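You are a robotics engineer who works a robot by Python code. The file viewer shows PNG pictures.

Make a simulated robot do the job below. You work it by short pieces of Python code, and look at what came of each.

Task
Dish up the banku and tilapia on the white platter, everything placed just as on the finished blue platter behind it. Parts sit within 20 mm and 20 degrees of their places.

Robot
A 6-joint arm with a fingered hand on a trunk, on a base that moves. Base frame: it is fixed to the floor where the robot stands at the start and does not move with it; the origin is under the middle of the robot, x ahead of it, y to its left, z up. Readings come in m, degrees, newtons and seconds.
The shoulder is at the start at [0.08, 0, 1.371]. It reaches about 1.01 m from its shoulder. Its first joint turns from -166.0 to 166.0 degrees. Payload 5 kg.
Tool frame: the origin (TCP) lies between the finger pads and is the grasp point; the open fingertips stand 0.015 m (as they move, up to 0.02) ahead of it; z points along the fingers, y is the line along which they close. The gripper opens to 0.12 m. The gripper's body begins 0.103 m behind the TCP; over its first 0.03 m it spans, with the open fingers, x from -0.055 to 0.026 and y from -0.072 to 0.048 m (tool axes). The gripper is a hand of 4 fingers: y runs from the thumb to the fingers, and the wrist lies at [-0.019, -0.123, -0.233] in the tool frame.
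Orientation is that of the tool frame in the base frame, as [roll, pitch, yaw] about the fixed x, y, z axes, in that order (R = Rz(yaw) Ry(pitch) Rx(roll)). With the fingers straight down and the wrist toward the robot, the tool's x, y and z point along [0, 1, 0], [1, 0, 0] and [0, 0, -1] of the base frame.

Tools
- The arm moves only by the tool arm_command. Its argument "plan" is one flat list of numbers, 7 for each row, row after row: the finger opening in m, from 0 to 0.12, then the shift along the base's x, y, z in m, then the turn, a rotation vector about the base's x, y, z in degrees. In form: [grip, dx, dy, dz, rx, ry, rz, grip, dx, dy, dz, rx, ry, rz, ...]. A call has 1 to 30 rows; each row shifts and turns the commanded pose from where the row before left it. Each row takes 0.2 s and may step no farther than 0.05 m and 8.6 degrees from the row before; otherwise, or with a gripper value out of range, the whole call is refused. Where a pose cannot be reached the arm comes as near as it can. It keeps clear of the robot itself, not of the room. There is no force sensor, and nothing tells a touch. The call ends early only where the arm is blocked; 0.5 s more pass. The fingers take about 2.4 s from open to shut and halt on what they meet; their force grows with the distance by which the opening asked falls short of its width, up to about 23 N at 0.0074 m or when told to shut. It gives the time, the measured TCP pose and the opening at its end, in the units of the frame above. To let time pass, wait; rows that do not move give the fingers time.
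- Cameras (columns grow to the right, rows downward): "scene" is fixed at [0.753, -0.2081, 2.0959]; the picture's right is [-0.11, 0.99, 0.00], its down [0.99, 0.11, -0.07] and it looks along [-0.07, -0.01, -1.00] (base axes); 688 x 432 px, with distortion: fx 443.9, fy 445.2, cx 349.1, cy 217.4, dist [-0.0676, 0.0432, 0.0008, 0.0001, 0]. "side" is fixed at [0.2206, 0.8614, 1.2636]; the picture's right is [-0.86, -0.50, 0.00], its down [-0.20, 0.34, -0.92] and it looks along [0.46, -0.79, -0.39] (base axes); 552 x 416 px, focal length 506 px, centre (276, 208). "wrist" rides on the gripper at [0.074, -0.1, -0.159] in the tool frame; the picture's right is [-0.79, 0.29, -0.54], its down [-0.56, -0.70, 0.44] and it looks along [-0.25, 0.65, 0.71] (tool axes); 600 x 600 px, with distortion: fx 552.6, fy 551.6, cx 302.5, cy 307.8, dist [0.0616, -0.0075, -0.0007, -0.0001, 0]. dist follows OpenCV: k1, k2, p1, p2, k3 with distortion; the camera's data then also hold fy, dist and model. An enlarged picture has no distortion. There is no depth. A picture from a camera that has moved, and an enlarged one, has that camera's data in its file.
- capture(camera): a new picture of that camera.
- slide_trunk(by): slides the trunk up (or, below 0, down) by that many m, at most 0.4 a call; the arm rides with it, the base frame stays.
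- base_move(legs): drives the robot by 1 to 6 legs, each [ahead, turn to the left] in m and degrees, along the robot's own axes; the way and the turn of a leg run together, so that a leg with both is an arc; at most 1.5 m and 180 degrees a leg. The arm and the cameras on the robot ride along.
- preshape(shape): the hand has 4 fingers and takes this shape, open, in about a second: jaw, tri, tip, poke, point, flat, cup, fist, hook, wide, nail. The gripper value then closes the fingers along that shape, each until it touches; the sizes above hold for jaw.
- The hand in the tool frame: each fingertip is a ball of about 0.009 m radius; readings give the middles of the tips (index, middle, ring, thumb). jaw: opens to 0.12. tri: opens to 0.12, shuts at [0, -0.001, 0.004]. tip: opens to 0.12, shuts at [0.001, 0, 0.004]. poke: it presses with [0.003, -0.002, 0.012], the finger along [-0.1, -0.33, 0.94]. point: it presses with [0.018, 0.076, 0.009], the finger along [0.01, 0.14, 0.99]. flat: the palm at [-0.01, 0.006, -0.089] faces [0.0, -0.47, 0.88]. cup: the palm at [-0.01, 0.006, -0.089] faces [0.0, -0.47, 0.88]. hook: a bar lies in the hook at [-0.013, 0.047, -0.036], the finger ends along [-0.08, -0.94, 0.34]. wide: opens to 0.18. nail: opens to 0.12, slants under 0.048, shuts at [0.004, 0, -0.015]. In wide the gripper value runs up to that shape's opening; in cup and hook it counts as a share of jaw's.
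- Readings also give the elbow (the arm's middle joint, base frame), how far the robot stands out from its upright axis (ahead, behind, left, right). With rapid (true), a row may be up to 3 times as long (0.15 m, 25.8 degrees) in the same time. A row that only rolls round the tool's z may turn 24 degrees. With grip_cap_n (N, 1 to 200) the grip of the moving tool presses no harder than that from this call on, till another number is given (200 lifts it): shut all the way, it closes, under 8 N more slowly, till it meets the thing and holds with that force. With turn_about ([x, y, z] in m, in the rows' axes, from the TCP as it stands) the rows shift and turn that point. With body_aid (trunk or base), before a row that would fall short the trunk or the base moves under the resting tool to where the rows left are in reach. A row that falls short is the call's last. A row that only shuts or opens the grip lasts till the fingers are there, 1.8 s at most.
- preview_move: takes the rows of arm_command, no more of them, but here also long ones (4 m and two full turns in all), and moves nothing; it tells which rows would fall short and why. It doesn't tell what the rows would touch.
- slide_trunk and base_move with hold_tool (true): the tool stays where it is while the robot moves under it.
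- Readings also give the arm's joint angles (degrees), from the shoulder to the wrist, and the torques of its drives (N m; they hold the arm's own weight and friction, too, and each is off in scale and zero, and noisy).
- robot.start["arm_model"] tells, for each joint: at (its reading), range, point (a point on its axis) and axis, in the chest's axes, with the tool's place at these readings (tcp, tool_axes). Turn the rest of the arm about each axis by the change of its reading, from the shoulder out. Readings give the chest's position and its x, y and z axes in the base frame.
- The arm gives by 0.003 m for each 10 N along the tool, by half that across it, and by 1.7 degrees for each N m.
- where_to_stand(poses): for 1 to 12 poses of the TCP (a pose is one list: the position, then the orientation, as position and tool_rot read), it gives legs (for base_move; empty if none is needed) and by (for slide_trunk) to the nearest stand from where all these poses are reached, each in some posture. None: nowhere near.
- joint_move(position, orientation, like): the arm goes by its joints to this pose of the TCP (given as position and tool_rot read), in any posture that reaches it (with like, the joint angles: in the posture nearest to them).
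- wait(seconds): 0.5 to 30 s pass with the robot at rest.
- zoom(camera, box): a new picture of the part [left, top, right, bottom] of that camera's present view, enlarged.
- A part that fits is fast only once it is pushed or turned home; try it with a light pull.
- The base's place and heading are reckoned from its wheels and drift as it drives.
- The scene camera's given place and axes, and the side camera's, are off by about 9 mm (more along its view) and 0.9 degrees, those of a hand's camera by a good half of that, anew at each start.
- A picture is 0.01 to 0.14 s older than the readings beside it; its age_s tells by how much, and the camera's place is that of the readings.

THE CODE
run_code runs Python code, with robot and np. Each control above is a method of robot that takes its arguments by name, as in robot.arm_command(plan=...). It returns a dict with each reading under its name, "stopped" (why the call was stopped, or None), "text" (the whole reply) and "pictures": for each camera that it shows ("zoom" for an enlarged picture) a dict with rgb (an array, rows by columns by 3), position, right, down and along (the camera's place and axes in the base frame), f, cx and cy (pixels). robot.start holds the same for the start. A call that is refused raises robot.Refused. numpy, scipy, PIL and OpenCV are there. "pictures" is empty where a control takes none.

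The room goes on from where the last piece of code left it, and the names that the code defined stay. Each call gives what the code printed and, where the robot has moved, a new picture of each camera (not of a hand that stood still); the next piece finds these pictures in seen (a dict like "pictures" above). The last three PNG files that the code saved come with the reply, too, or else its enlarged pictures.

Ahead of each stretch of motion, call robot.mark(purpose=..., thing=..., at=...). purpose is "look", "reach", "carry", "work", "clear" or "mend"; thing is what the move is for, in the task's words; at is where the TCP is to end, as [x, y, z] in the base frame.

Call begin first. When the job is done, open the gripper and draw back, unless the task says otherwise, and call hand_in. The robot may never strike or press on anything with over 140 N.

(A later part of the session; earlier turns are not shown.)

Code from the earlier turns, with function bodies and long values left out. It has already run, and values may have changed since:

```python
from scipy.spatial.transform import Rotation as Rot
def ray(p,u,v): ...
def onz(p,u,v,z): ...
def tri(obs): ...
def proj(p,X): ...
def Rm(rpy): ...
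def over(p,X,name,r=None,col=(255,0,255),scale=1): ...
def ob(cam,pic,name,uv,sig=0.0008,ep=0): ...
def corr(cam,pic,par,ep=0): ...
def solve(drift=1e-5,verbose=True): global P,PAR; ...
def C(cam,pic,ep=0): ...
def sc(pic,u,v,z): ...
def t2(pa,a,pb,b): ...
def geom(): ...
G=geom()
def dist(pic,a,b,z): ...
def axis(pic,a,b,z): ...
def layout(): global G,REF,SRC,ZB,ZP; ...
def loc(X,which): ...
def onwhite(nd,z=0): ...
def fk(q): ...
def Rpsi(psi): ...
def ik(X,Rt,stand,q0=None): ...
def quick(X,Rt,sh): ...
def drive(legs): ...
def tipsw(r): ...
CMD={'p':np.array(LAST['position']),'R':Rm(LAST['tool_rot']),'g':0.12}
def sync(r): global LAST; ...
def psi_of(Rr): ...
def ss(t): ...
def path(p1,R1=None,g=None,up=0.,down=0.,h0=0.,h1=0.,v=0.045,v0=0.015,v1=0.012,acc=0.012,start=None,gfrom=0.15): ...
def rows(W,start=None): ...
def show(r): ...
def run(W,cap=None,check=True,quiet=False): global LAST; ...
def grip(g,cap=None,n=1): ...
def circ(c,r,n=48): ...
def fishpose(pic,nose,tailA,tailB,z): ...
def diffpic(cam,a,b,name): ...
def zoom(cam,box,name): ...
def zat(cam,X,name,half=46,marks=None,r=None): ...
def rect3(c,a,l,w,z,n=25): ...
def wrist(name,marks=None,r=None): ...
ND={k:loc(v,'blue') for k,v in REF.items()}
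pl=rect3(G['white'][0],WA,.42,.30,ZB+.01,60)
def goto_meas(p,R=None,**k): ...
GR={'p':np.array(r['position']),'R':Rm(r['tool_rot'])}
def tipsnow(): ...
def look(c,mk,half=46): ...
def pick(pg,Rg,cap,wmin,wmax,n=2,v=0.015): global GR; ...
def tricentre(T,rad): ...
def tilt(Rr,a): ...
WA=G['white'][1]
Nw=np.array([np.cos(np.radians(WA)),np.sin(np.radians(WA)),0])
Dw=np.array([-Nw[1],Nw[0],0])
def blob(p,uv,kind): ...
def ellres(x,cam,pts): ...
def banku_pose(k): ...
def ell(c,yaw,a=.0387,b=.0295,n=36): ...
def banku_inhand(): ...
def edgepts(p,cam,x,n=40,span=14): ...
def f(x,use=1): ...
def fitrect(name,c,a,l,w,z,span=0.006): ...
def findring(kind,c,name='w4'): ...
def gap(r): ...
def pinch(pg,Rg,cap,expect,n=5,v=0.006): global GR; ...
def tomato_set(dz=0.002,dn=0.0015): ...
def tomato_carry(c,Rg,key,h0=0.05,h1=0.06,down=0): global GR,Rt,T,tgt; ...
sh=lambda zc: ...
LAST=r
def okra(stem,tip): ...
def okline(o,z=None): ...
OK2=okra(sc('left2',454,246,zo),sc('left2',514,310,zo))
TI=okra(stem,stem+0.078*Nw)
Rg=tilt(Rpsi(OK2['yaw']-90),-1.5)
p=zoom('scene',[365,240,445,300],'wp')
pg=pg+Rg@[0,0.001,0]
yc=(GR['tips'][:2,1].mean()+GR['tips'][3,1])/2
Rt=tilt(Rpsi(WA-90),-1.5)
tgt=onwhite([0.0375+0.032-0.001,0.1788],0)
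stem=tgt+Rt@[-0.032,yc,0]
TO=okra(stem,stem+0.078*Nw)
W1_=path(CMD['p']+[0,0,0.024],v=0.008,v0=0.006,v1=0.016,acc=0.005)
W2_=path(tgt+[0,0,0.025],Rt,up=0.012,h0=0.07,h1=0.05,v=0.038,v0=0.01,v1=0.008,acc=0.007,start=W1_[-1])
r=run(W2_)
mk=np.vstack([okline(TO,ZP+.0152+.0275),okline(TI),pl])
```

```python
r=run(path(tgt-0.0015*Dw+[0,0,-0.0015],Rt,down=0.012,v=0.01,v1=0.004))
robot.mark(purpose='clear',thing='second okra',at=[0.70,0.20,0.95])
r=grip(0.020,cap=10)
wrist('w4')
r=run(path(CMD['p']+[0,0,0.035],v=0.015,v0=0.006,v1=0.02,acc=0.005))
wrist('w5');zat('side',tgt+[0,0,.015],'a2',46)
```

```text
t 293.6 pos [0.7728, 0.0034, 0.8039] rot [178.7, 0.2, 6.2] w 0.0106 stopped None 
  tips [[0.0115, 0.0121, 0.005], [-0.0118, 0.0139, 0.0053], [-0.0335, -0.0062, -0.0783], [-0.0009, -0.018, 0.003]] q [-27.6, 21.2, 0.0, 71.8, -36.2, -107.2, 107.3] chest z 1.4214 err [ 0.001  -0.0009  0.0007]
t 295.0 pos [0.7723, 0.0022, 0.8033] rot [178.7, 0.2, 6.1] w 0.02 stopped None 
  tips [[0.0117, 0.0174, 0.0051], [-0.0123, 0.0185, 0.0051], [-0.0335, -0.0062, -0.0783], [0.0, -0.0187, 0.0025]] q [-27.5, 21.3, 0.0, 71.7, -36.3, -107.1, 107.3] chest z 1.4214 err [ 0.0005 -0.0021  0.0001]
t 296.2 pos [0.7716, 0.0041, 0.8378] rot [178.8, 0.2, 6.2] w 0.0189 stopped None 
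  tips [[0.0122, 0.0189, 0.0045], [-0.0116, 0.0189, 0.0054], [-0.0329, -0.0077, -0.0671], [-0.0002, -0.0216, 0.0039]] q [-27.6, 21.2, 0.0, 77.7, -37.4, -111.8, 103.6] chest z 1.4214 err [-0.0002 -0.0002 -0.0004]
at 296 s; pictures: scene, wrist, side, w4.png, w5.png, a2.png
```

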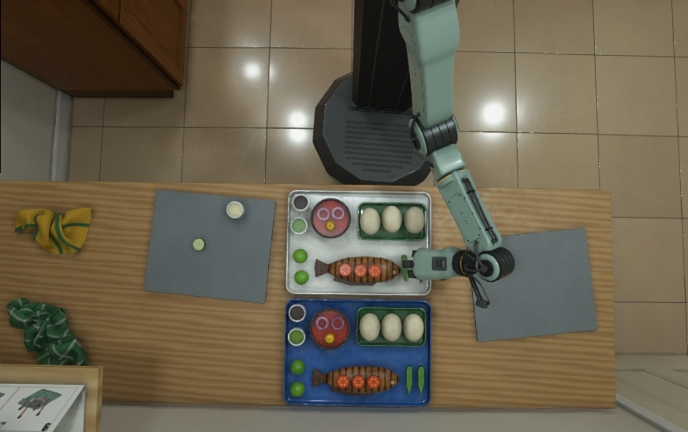

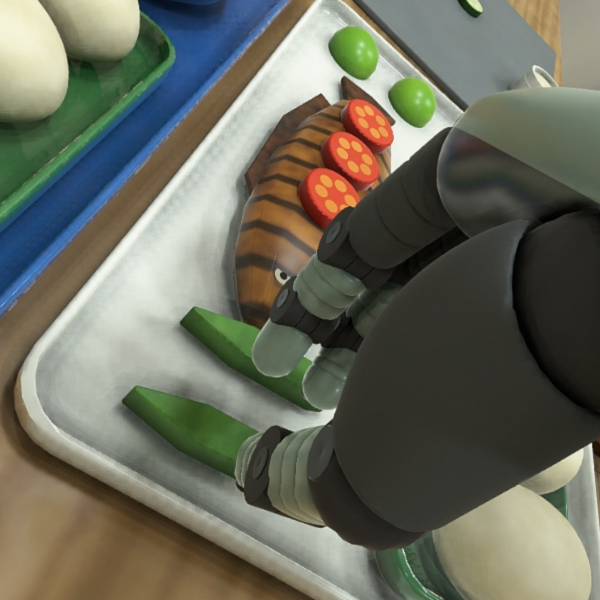

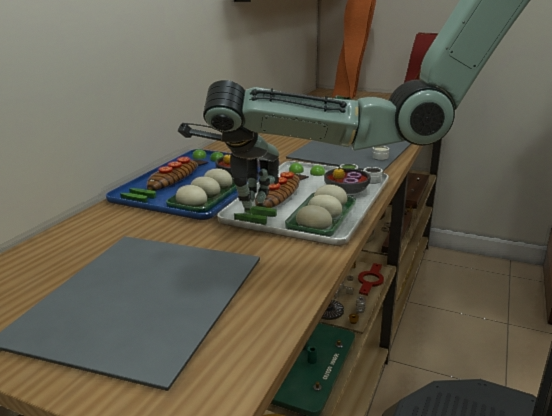

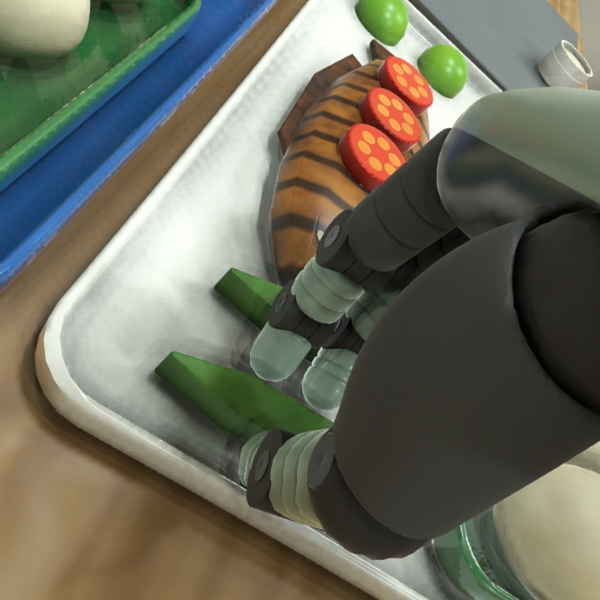

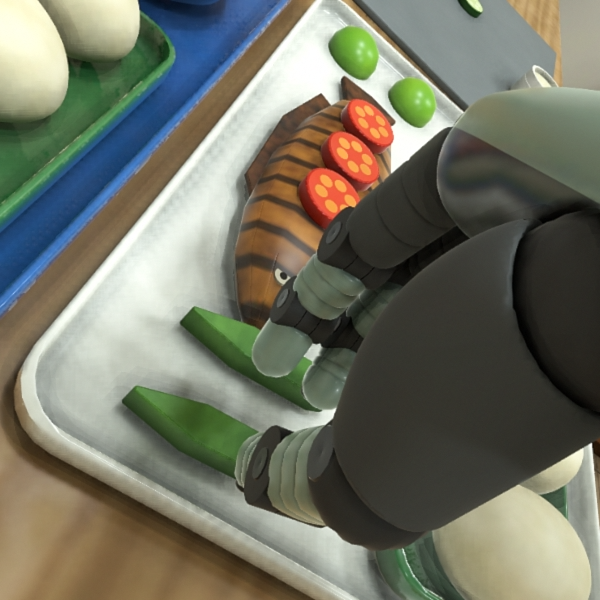

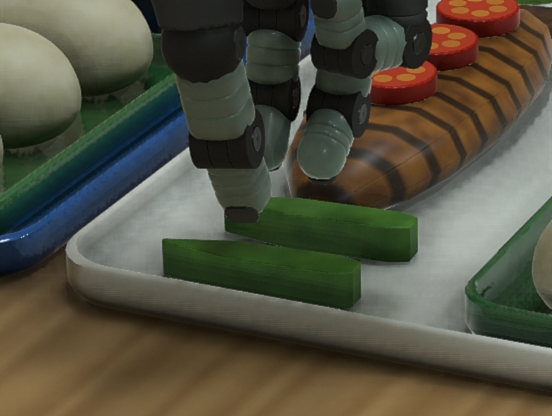

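```python
p=zoom('scene',[375,245,435,295],'wp');over(C('scene',p),np.vstack([okline(TI),pl]),'wp')
```

```text
at 296 s; pictures: wp.png
```

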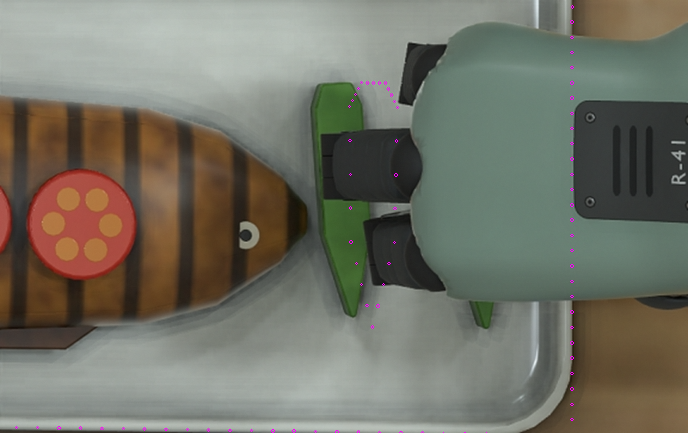

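```python
zoom('scene',[375,355,435,410],'bk')
for nm,pic,a,b,wh in (('white inner','wp',(336,84),(354,316),'white'),):
    o=okra(sc(pic,*a,ZP+.0152),sc(pic,*b,ZP+.0152));print(nm,loc(o['stem'],wh),loc(o['tip'],wh),o['yaw']-G[wh][1])
over(C('scene','bk'),rect3(G['blue'][0],G['blue'][1],.42,.30,ZB+.01,90),'bk')
```

```text
white inner [0.0346 0.1305] [0.1115 0.1369] 4.742130316093506
at 296 s; pictures: bk.png
```

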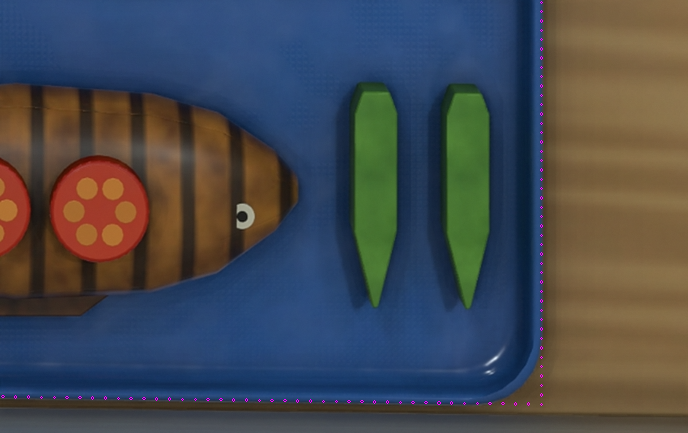

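```python
om=okra(sc('bk',376,92,ZP+.0152),sc('bk',375,307,ZP+.0152));MS=loc(om['stem'],'blue');print(MS,loc(om['tip'],'blue'))
Rg=Rpsi(o['yaw']);pg=o['stem']+0.031*o['ax'];pg[2]=ZP+0.0125+0.0042
robot.mark(purpose='mend',thing='okra',at=[float(v) for v in pg])
r=run(path(pg+[0,0,0.03],Rg,g=0.084,h0=0.03,h1=0.035,v=0.035,gfrom=0.3))
T0=np.array([[.011,.051,.005],[-.011,.051,.005],[0,-.051,.0035]])
wrist('w4',np.vstack([okline(o),pg+T0@Rg.T]));zat('side',pg+[0,0,.015],'a2',46,np.vstack([okline(o),tipsw(r)]))
```

```text
[0.0378 0.1483] [0.1152 0.1483]
t 299.6 pos [0.776, -0.042, 0.8338] rot [-179.9, 0.1, 100.9] w 0.0861 stopped None 
  tips [[0.0116, 0.0502, 0.0046], [-0.0109, 0.0508, 0.0054], [-0.0331, -0.0084, -0.0664], [0.0001, -0.0519, 0.0041]] q [-5.5, -0.1, 0.0, 105.4, 1.7, -68.4, -3.0] chest z 1.4214 err [ 0.0023 -0.002   0.0025]
at 300 s; pictures: scene, wrist, side, w4.png, a2.png
```

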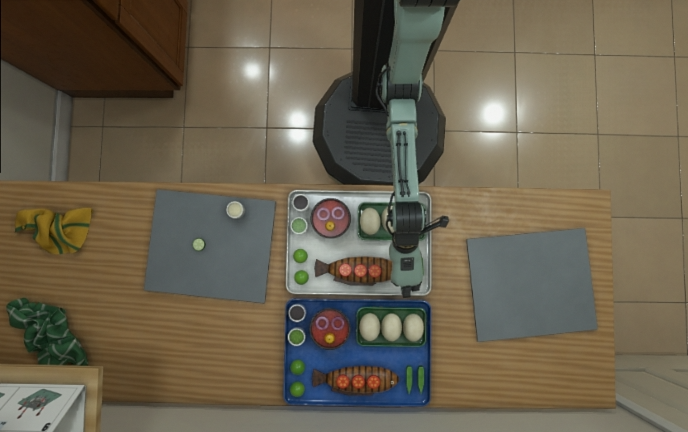

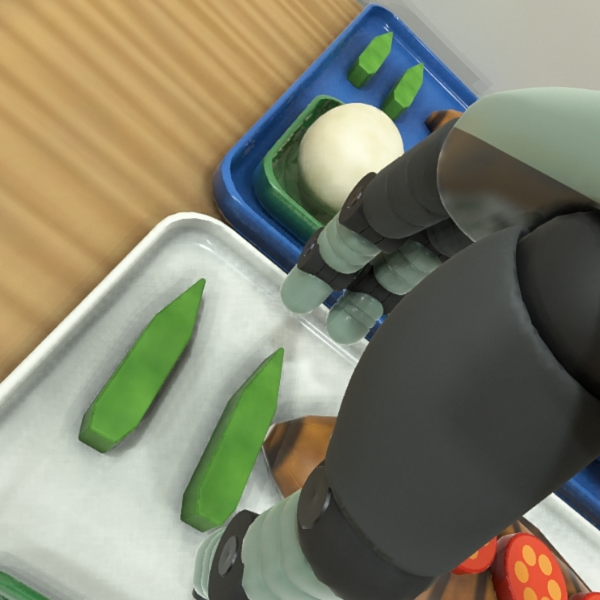

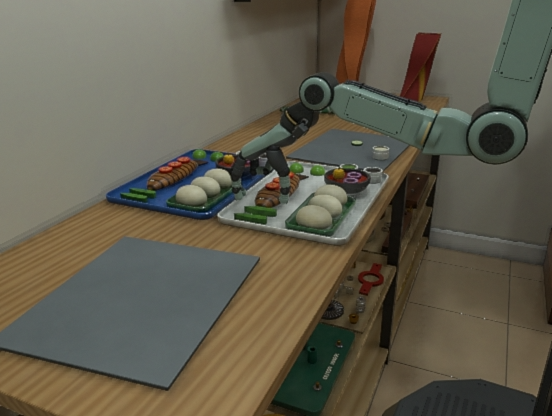

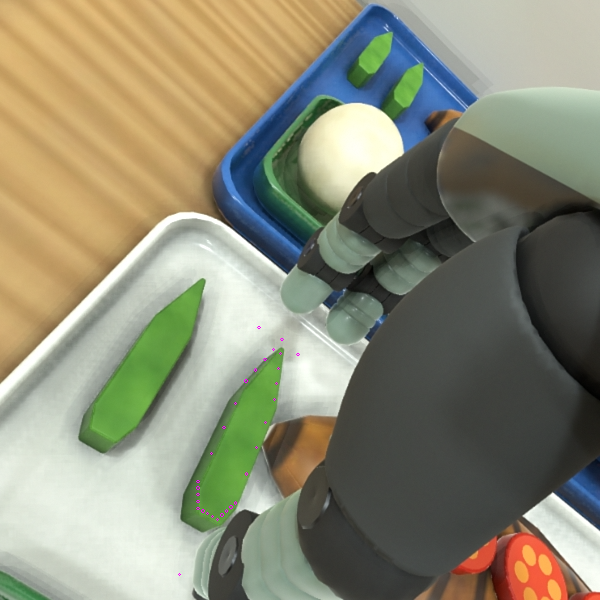

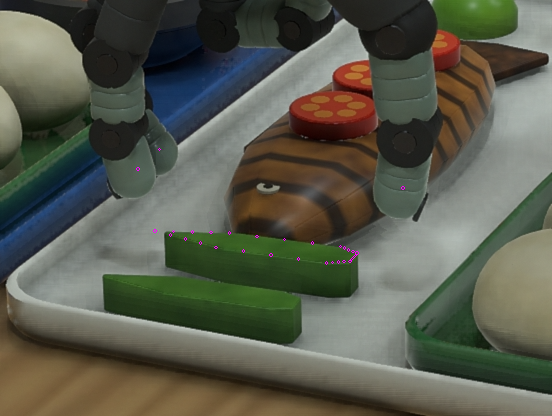

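```python
sync(LAST)
r=run(path(pg+[0,0,0.0005],Rg,v=0.012))
r=grip(0.048,cap=4,n=6)
wrist('w4',np.vstack([okline(o)]));zat('side',pg+[0,0,.015],'a2',46,np.vstack([okline(o),tipsw(r)]))
```

```text
t 300.6 pos [0.7722, -0.0402, 0.8001] rot [-179.9, 0.1, 100.9] w 0.0861 stopped None 
  tips [[0.0116, 0.0502, 0.0046], [-0.0109, 0.0508, 0.0054], [-0.0331, -0.0084, -0.0664], [0.0001, -0.0519, 0.0041]] q [-5.7, -1.0, 0.0, 101.0, 1.5, -63.1, -2.9] chest z 1.4214 err [-0.0015 -0.0002 -0.0017]
t 302.8 pos [0.7725, -0.0402, 0.8002] rot [-179.9, 0.1, 100.9] w 0.0489 stopped None 
  tips [[0.0112, 0.0328, 0.0058], [-0.0116, 0.0316, 0.0045], [-0.0327, -0.0073, -0.0739], [0.0001, -0.0372, 0.0028]] q [-5.7, -0.9, 0.0, 101.0, 1.5, -63.1, -2.8] chest z 1.4214 err [-0.0012 -0.0002 -0.0016]
at 303 s; pictures: scene, wrist, side, w4.png, a2.png
```

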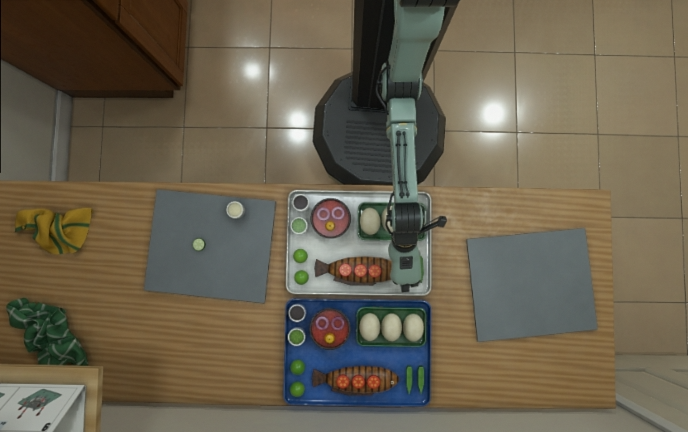

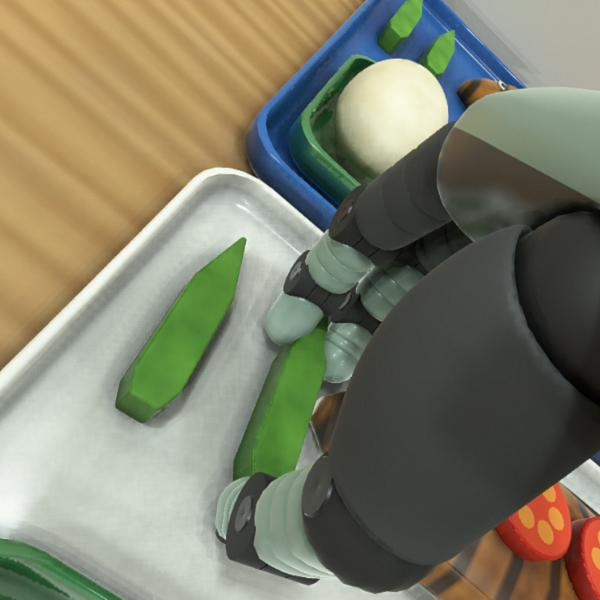

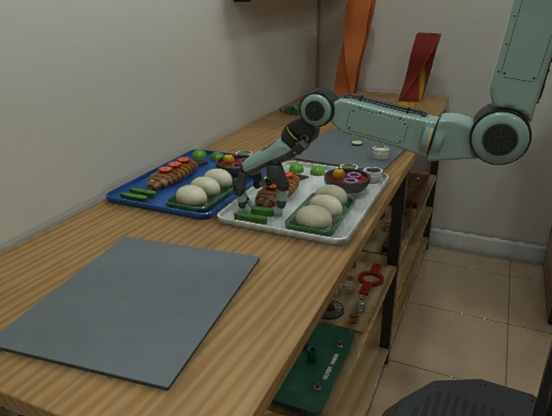

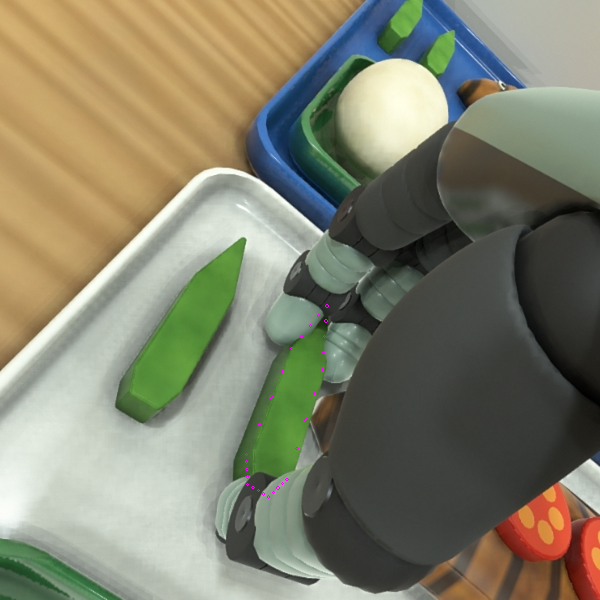

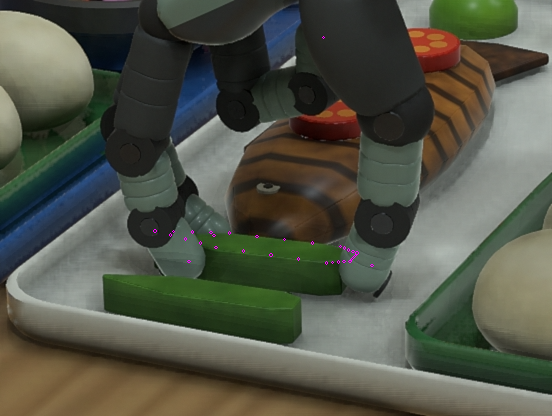

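```python
new=onwhite([MS[0]+0.031,0.1475],CMD['p'][2]+0.002)
robot.mark(purpose='mend',thing='okra',at=[float(v) for v in new])
r=run(path(new,Rpsi(WA+0.3),h0=0.002,h1=0.002,v=0.005,v0=0.004,v1=0.004))
robot.mark(purpose='clear',thing='okra',at=[0.60,0.20,0.98])
r=grip(0.080,cap=10)
W=path([0.60,0.20,0.98],Rpsi(20),g=0.12,up=0.05,h0=0.06,h1=0.0,v0=0.008,gfrom=0.1)
r=run(W)
zoom('scene',[275,180,440,305],'white4');zoom('scene',[275,290,440,415],'blue4');zoom('side',[205,145,400,255],'sfinal')
```

```text
t 304.1 pos [0.7751, -0.0247, 0.8031] rot [-179.9, 0.3, 96.7] w 0.048 stopped None 
  tips [[0.0112, 0.0333, 0.0054], [-0.0128, 0.0313, 0.0058], [-0.0332, -0.0078, -0.0681], [-0.0007, -0.0383, 0.0039]] q [-9.3, -0.4, 0.0, 100.7, -3.7, -63.6, 5.7] chest z 1.4214 err [-0.0003  0.0006 -0.0007]
t 305.4 pos [0.775, -0.0248, 0.8029] rot [-179.9, 0.3, 96.7] w 0.0842 stopped None 
  tips [[0.0109, 0.0523, 0.0029], [-0.0117, 0.0519, 0.0041], [-0.0329, -0.0081, -0.066], [0.0, -0.0498, 0.0037]] q [-9.3, -0.4, 0.0, 100.7, -3.6, -63.6, 5.7] chest z 1.4214 err [-0.0004  0.0005 -0.0009]
t 308.7 pos [0.5982, 0.2023, 0.9786] rot [179.9, -0.2, 109.9] w 0.1143 stopped None 
  tips [[0.0115, 0.0694, 0.0047], [-0.01, 0.0691, 0.0046], [-0.0329, -0.0081, -0.066], [0.0, -0.0703, 0.0023]] q [-50.9, 3.4, 0.0, 128.0, -19.5, -98.6, 25.0] chest z 1.4214 err [-0.0018  0.0023 -0.0014]
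at 309 s; pictures: scene, wrist, side, white4.png, blue4.png, sfinal.png
```

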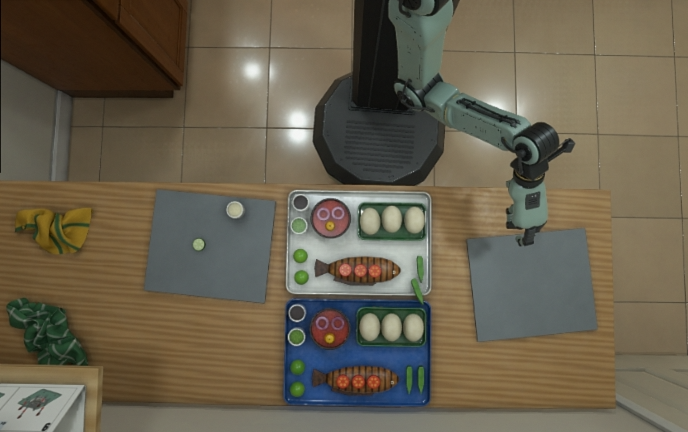

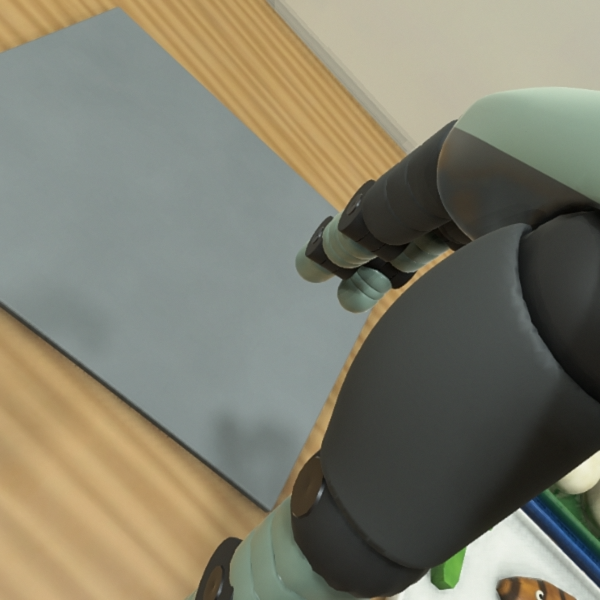

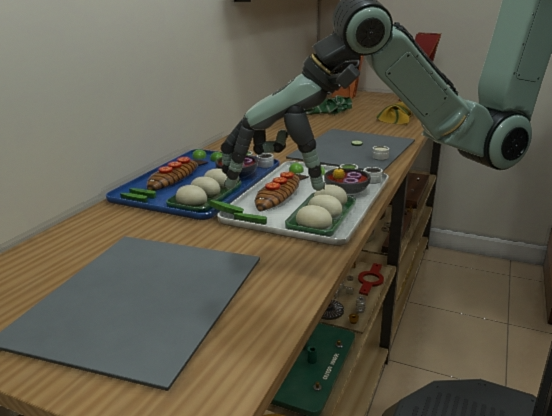

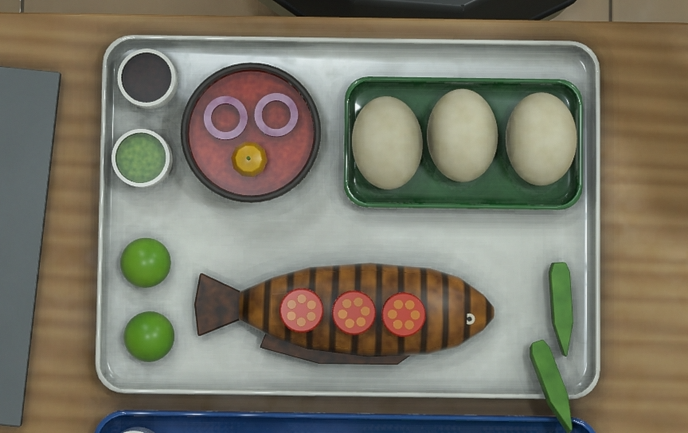

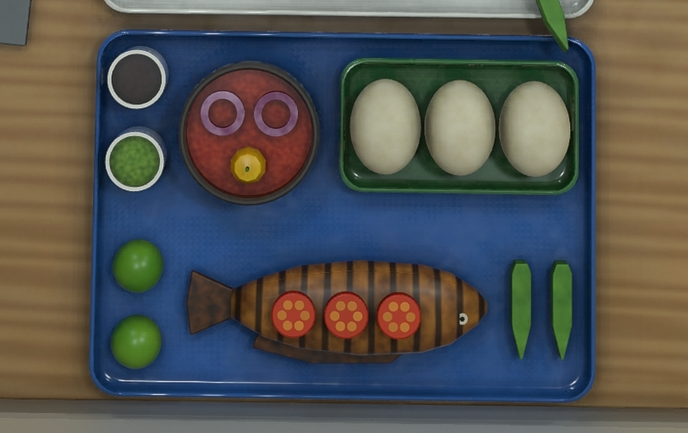

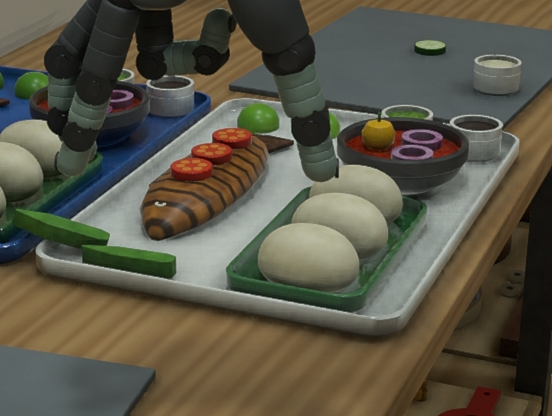

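```python
zoom('scene',[390,250,450,315],'k1');zoom('side',[200,188,280,238],'k2')
```

```text
at 309 s; pictures: k1.png, k2.png
```

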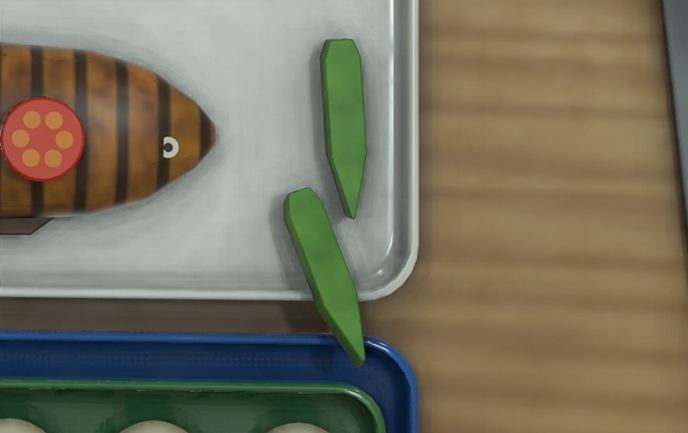

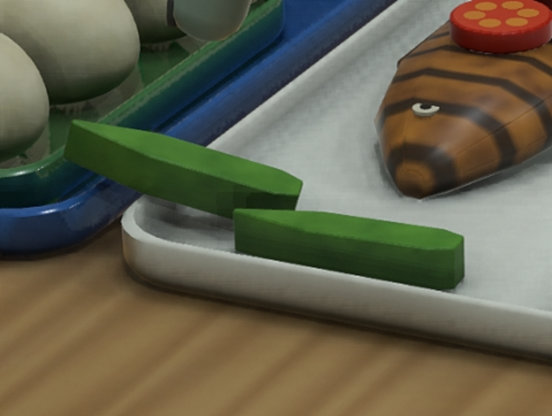

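```python
tp=t2('k1',(363,362),'k2',(72,120));stp=t2('k1',(300,189),'k2',(301,181));print(tp,stp)
oO=okra(sc('k1',340,39,ZP+.0152),sc('k1',352,217,ZP+.0152));print('outer',loc(oO['stem'],'white'),loc(oO['tip'],'white'),oO['yaw']-WA,t2('k1',(352,217),'k2',(234,209)))
a3=tp[0]-stp[0];print(np.linalg.norm(a3));a3/=np.linalg.norm(a3);yaw=np.degrees(np.arctan2(a3[1],a3[0]));pit=np.degrees(np.arcsin(a3[2]));print(yaw,pit,loc(stp[0],'white'),loc(tp[0],'white'))
Ry=Rpsi(yaw-90);Rg=Rot.from_rotvec(np.radians(pit)*np.cross(Ry[:,0],[0,0,1])).as_matrix()@tilt(Ry,-1.5);print(Rg[:,0],a3)
pg=stp[0]+0.035*a3-Rg@[0,-0.001,0.002]
T0=np.array([[.0115,.0215,.005],[-.0115,.0215,.005],[0,-.0235,.003]]);X=pg+T0@Rg.T;print(pg,[np.r_[loc(x,'white'),x[2]] for x in X])
robot.mark(purpose='mend',thing='okra',at=[float(v) for v in pg])
r=run(path(pg+[0,0,0.028],Rg,g=0.026,h0=0.0,h1=0.06,gfrom=0,v=0.04))
def ok3(stem,a,n=None):
    n=np.cross([0,0,1],a);n/=np.linalg.norm(n);K=[(0,.004),(.008,.008),(.053,.0072),(.078,0),(.053,-.0072),(.008,-.008),(0,-.004),(0,.004)]
    K=[stem+s*a+b*n for s,b in K];return np.vstack([np.linspace(K[i],K[i+1],5) for i in range(7)])
mk=np.vstack([ok3(stp[0],a3),ok3(oO['stem'],oO['ax']),pl])
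wrist('w4',mk);zat('scene',pg,'a1',45,np.vstack([mk,X]));zat('side',pg+[0,0,.015],'a2',46,tipsw(r),0.009)
```

```text
(array([0.8755, 0.0201, 0.8219]), [0.0004, 0.0004]) (array([ 0.8075, -0.0115,  0.8024]), [0.0, 0.0])
outer [0.0373 0.1752] [0.1142 0.1806] 4.01203865057998 (array([0.817 , 0.0128, 0.7999]), [0.0003, 0.0003])
0.07749552460777578
24.96326187844274 14.589076864591664 [0.1023 0.1576] [0.1733 0.1816]
[0.8773 0.4084 0.2519] [0.8773 0.4084 0.2519]
[0.8382 0.0017 0.8131] [array([0.1527, 0.1508, 0.8117]), array([0.1316, 0.1437, 0.806 ]), array([0.1275, 0.1899, 0.8096])]
t 312.1 pos [0.8371, 0.0024, 0.8395] rot [178.2, -14.6, 25.2] w 0.0243 stopped None 
  tips [[0.0107, 0.0214, 0.0047], [-0.0109, 0.0214, 0.005], [-0.0329, -0.0081, -0.066], [0.0003, -0.0228, 0.0044]] q [-24.9, 14.4, 0.0, 85.5, -39.3, -87.8, 94.7] chest z 1.4214 err [-0.0011  0.0007 -0.0016]
at 312 s; pictures: scene, wrist, side, w4.png, a1.png, a2.png
```

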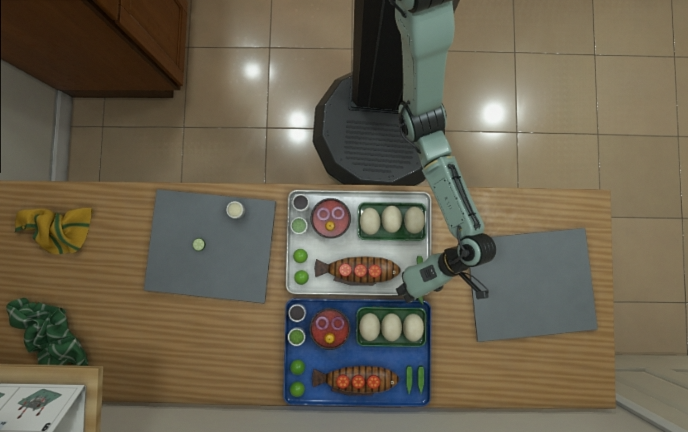

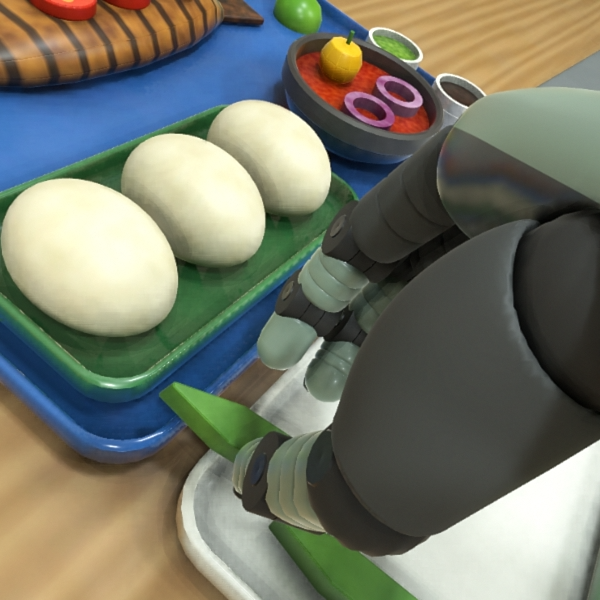

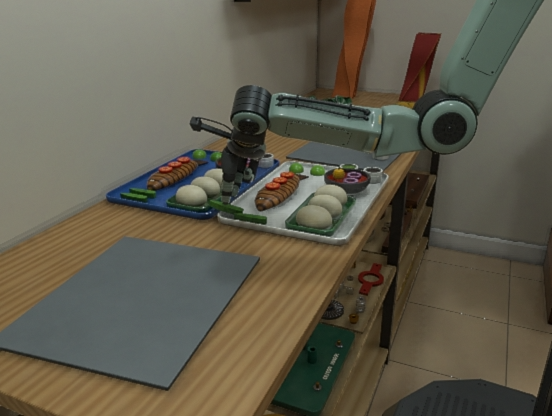

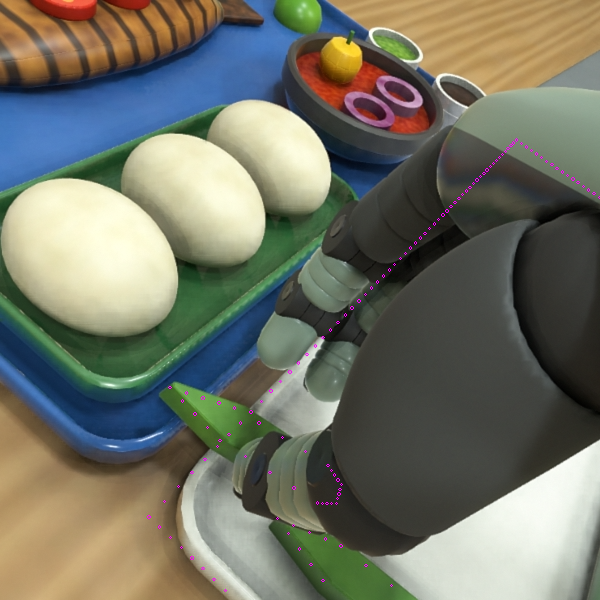

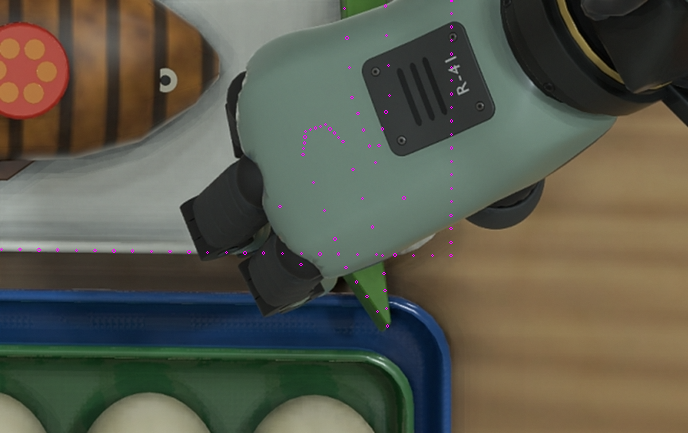

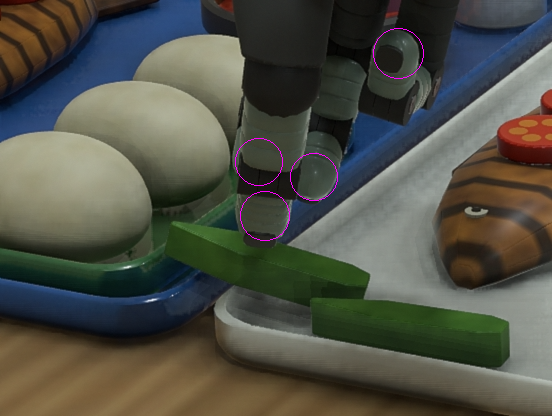

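```python
pg=pg+Rg@[0,0.001,0.0005]
r=pinch(pg,Rg,6,0.014,n=5,v=0.01)
wrist('w4',mk);zat('side',pg+[0,0,.015],'a2',46)
```

```text
down at [0.8383, 0.0024, 0.8123]
t 315.0 pos [0.838, 0.0023, 0.8119] rot [178.2, -14.6, 25.2] w 0.0126 stopped None 
  tips [[0.011, 0.0162, 0.0048], [-0.0115, 0.015, 0.0048], [-0.0337, -0.0068, -0.0747], [0.0001, -0.0161, 0.0021]] q [-24.7, 14.4, 0.0, 80.9, -39.5, -84.1, 97.4] chest z 1.4214 err [-0.0014  0.0019 -0.0019]
gap 0.014299999999999997
at 315 s; pictures: scene, wrist, side, w4.png, a2.png
```

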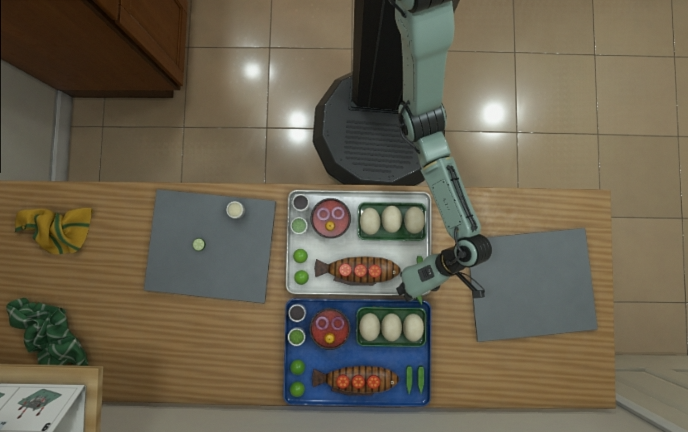

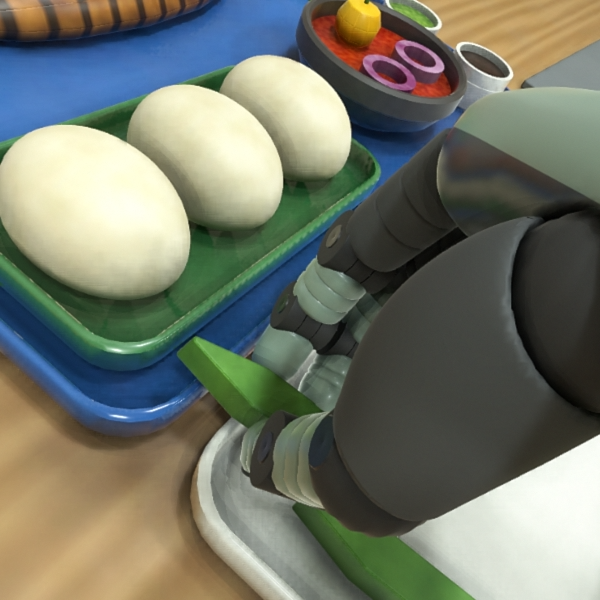

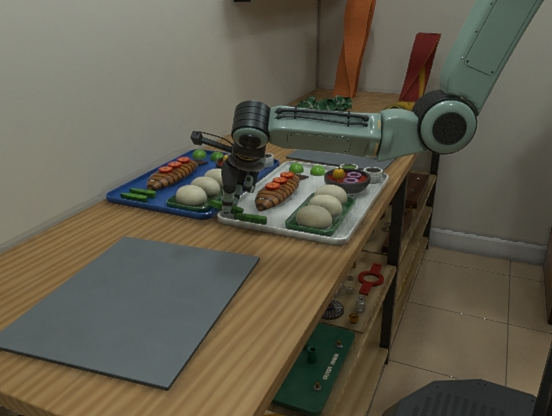

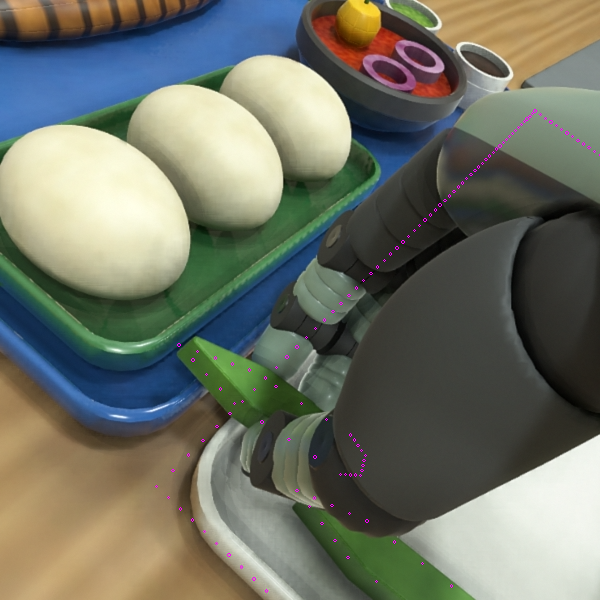

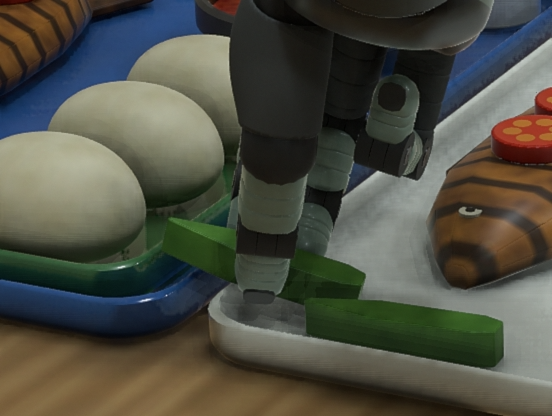

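```python
Rt=tilt(Rpsi(WA-90),-1.5);tgt=onwhite([0.0365+0.035,0.1445],0);tgt[2]=0.8042-0.002-0.001+0.007
robot.mark(purpose='mend',thing='okra',at=[float(v) for v in tgt])
r=run(path(tgt+[0,0,0.02],Rt,up=0.016,h0=0.015,h1=0.02,v=0.02,v0=0.006,v1=0.006,acc=0.005));print(gap(r))
stem=onwhite([0.0365,0.1455],ZP+.0152+.027);TI=okra(stem,stem+0.078*Nw)
mk=np.vstack([ok3(stem,Nw),ok3(oO['stem'],oO['ax']),pl,onwhite([0.0794,0.122],ZP+.006)])
wrist('w4',mk);zat('scene',tgt,'a1',45,mk);zat('side',tgt+[0,0,.015],'a2',40,mk)
```

```text
t 317.3 pos [0.7771, -0.0268, 0.8266] rot [178.6, 0.3, 6.6] w 0.0125 stopped None 
  tips [[0.011, 0.0162, 0.0048], [-0.0115, 0.015, 0.0048], [-0.0325, -0.0055, -0.0776], [0.0001, -0.0161, 0.0021]] q [-24.5, 19.4, 0.0, 78.2, -37.9, -108.8, 101.5] chest z 1.4214 err [-0.0013  0.0011 -0.0016]
0.014299999999999997
at 317 s; pictures: scene, wrist, side, w4.png, a1.png, a2.png
```

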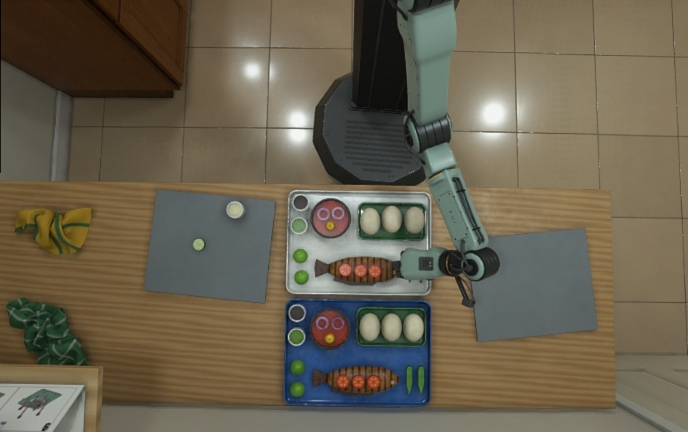

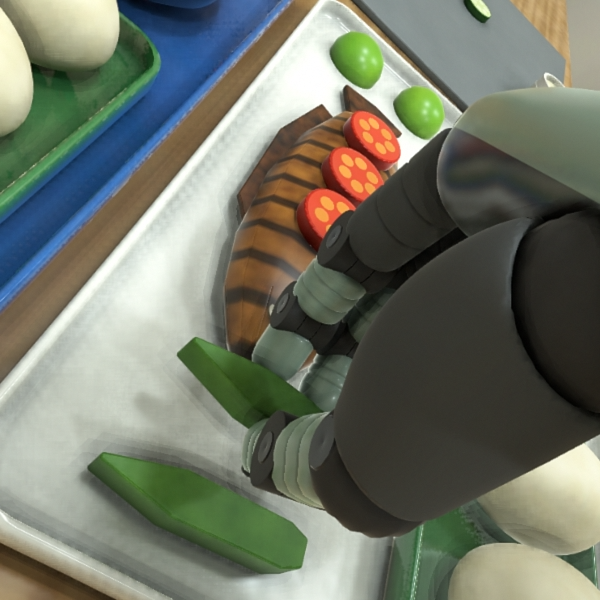

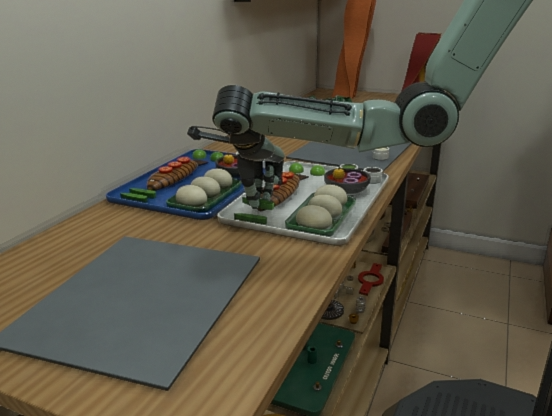

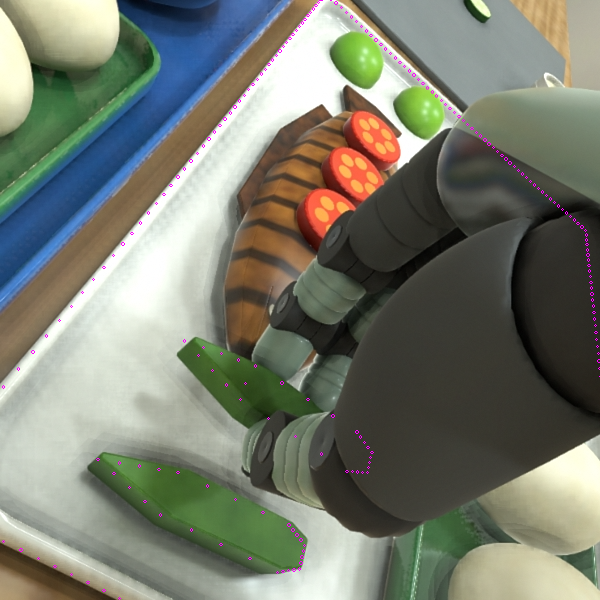

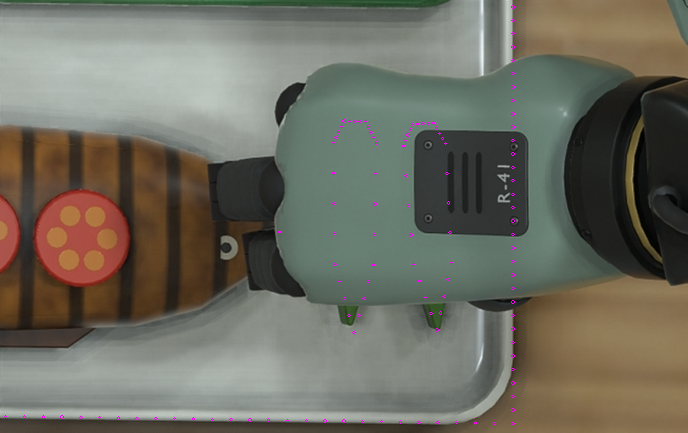

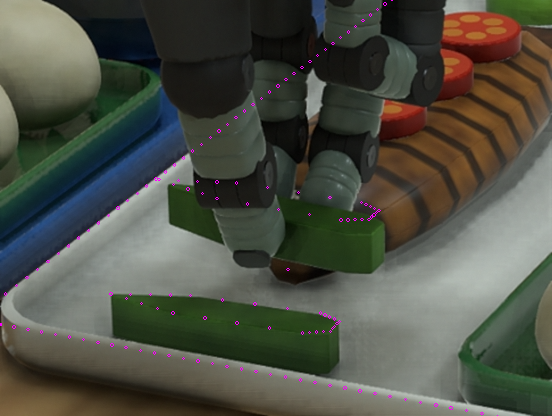

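```python
r=run(path(tgt+0.001*Dw+[0.001,0,0.0008],Rt,v=0.008,v1=0.004))
zat('side',tgt+[0,0,.015],'a1',40)
robot.mark(purpose='clear',thing='okra',at=[0.60,0.20,0.98])
r=grip(0.021,cap=10)
r=run(path(CMD['p']+[0,0,0.03],v=0.012,v0=0.005,v1=0.02,acc=0.004))
wrist('w4',np.vstack([ok3(stem-[0,0,.027],Nw),ok3(oO['stem'],oO['ax'])]));zat('side',tgt+[0,0,.015],'a2',40)
```

```text
t 318.2 pos [0.7778, -0.0252, 0.8066] rot [178.6, 0.4, 6.6] w 0.0125 stopped None 
  tips [[0.011, 0.0162, 0.0048], [-0.0115, 0.015, 0.0048], [-0.0325, -0.0055, -0.0776], [0.0001, -0.0161, 0.0021]] q [-24.6, 19.7, 0.0, 74.6, -37.2, -106.2, 103.6] chest z 1.4214 err [-0.0015  0.0018 -0.0024]
t 319.8 pos [0.7778, -0.0251, 0.8068] rot [178.6, 0.3, 6.6] w 0.021 stopped None 
  tips [[0.0111, 0.0204, 0.0051], [-0.0115, 0.0202, 0.0051], [-0.0331, -0.0091, -0.0691], [0.0006, -0.0203, 0.0022]] q [-24.6, 19.6, 0.0, 74.7, -37.2, -106.2, 103.6] chest z 1.4214 err [-0.0015  0.0019 -0.0022]
t 321.0 pos [0.778, -0.0254, 0.8368] rot [178.6, 0.3, 6.6] w 0.021 stopped None 
  tips [[0.0111, 0.0204, 0.0051], [-0.0115, 0.0202, 0.0051], [-0.0333, -0.008, -0.0655], [0.0006, -0.0203, 0.0022]] q [-24.5, 19.6, 0.0, 79.8, -38.2, -110.2, 100.3] chest z 1.4214 err [-0.0013  0.0016 -0.0022]
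at 321 s; pictures: scene, wrist, side, a1.png, w4.png, a2.png
```

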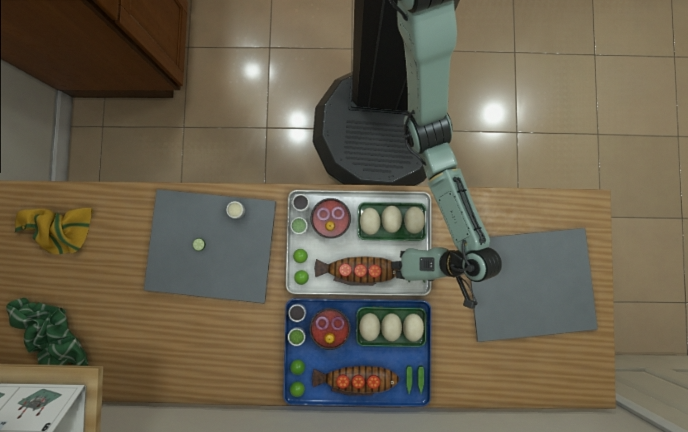

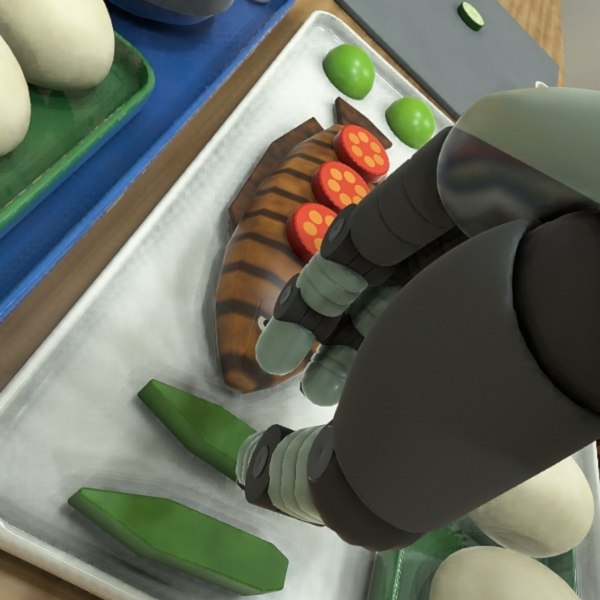

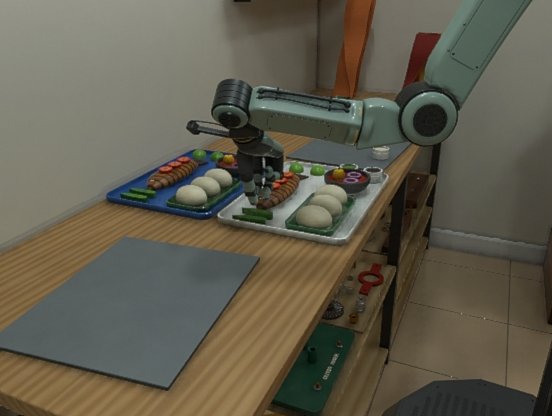

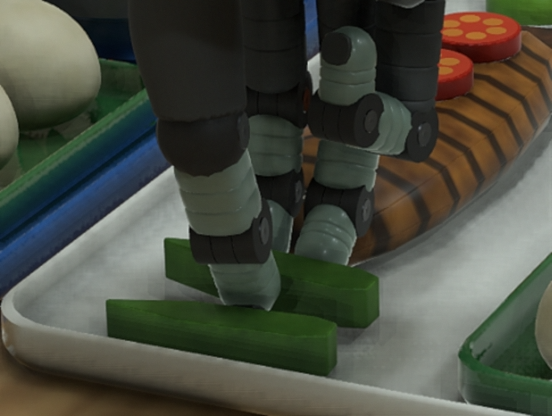

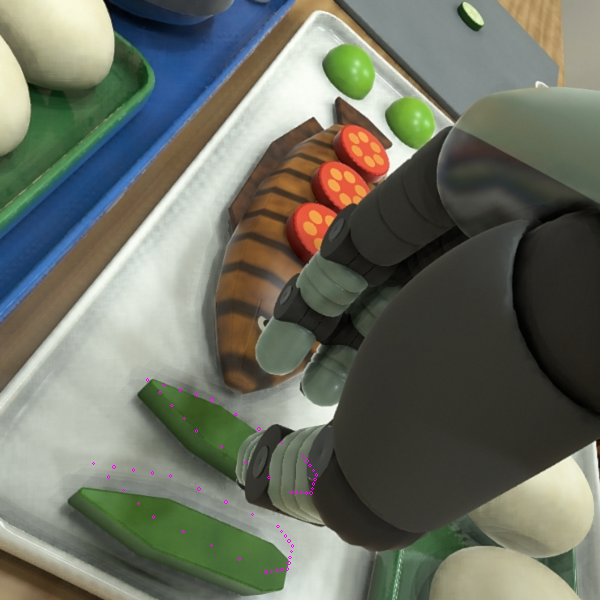

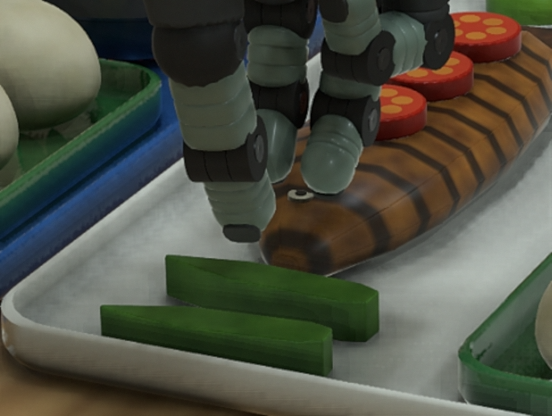

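```python
W=path([0.62,0.20,0.97],Rpsi(0),g=0.12,up=0.015,h0=0.05,h1=0.0,v0=0.012,gfrom=0.3)
r=run(W)
zoom('scene',[280,185,365,300],'F1');zoom('scene',[350,185,440,300],'F2');zoom('scene',[275,180,440,305],'white5')
```

```text
t 324.6 pos [0.6184, 0.2007, 0.9685] rot [179.9, 0.0, 89.9] w 0.1189 stopped None 
  tips [[0.0115, 0.0671, 0.0049], [-0.0103, 0.0693, 0.004], [-0.0333, -0.008, -0.0655], [-0.0002, -0.0687, 0.0015]] q [-54.0, 7.2, 0.0, 121.1, -31.2, -103.6, 42.4] chest z 1.4214 err [-0.0016  0.0007 -0.0015]
at 325 s; pictures: scene, wrist, side, F1.png, F2.png, white5.png
```

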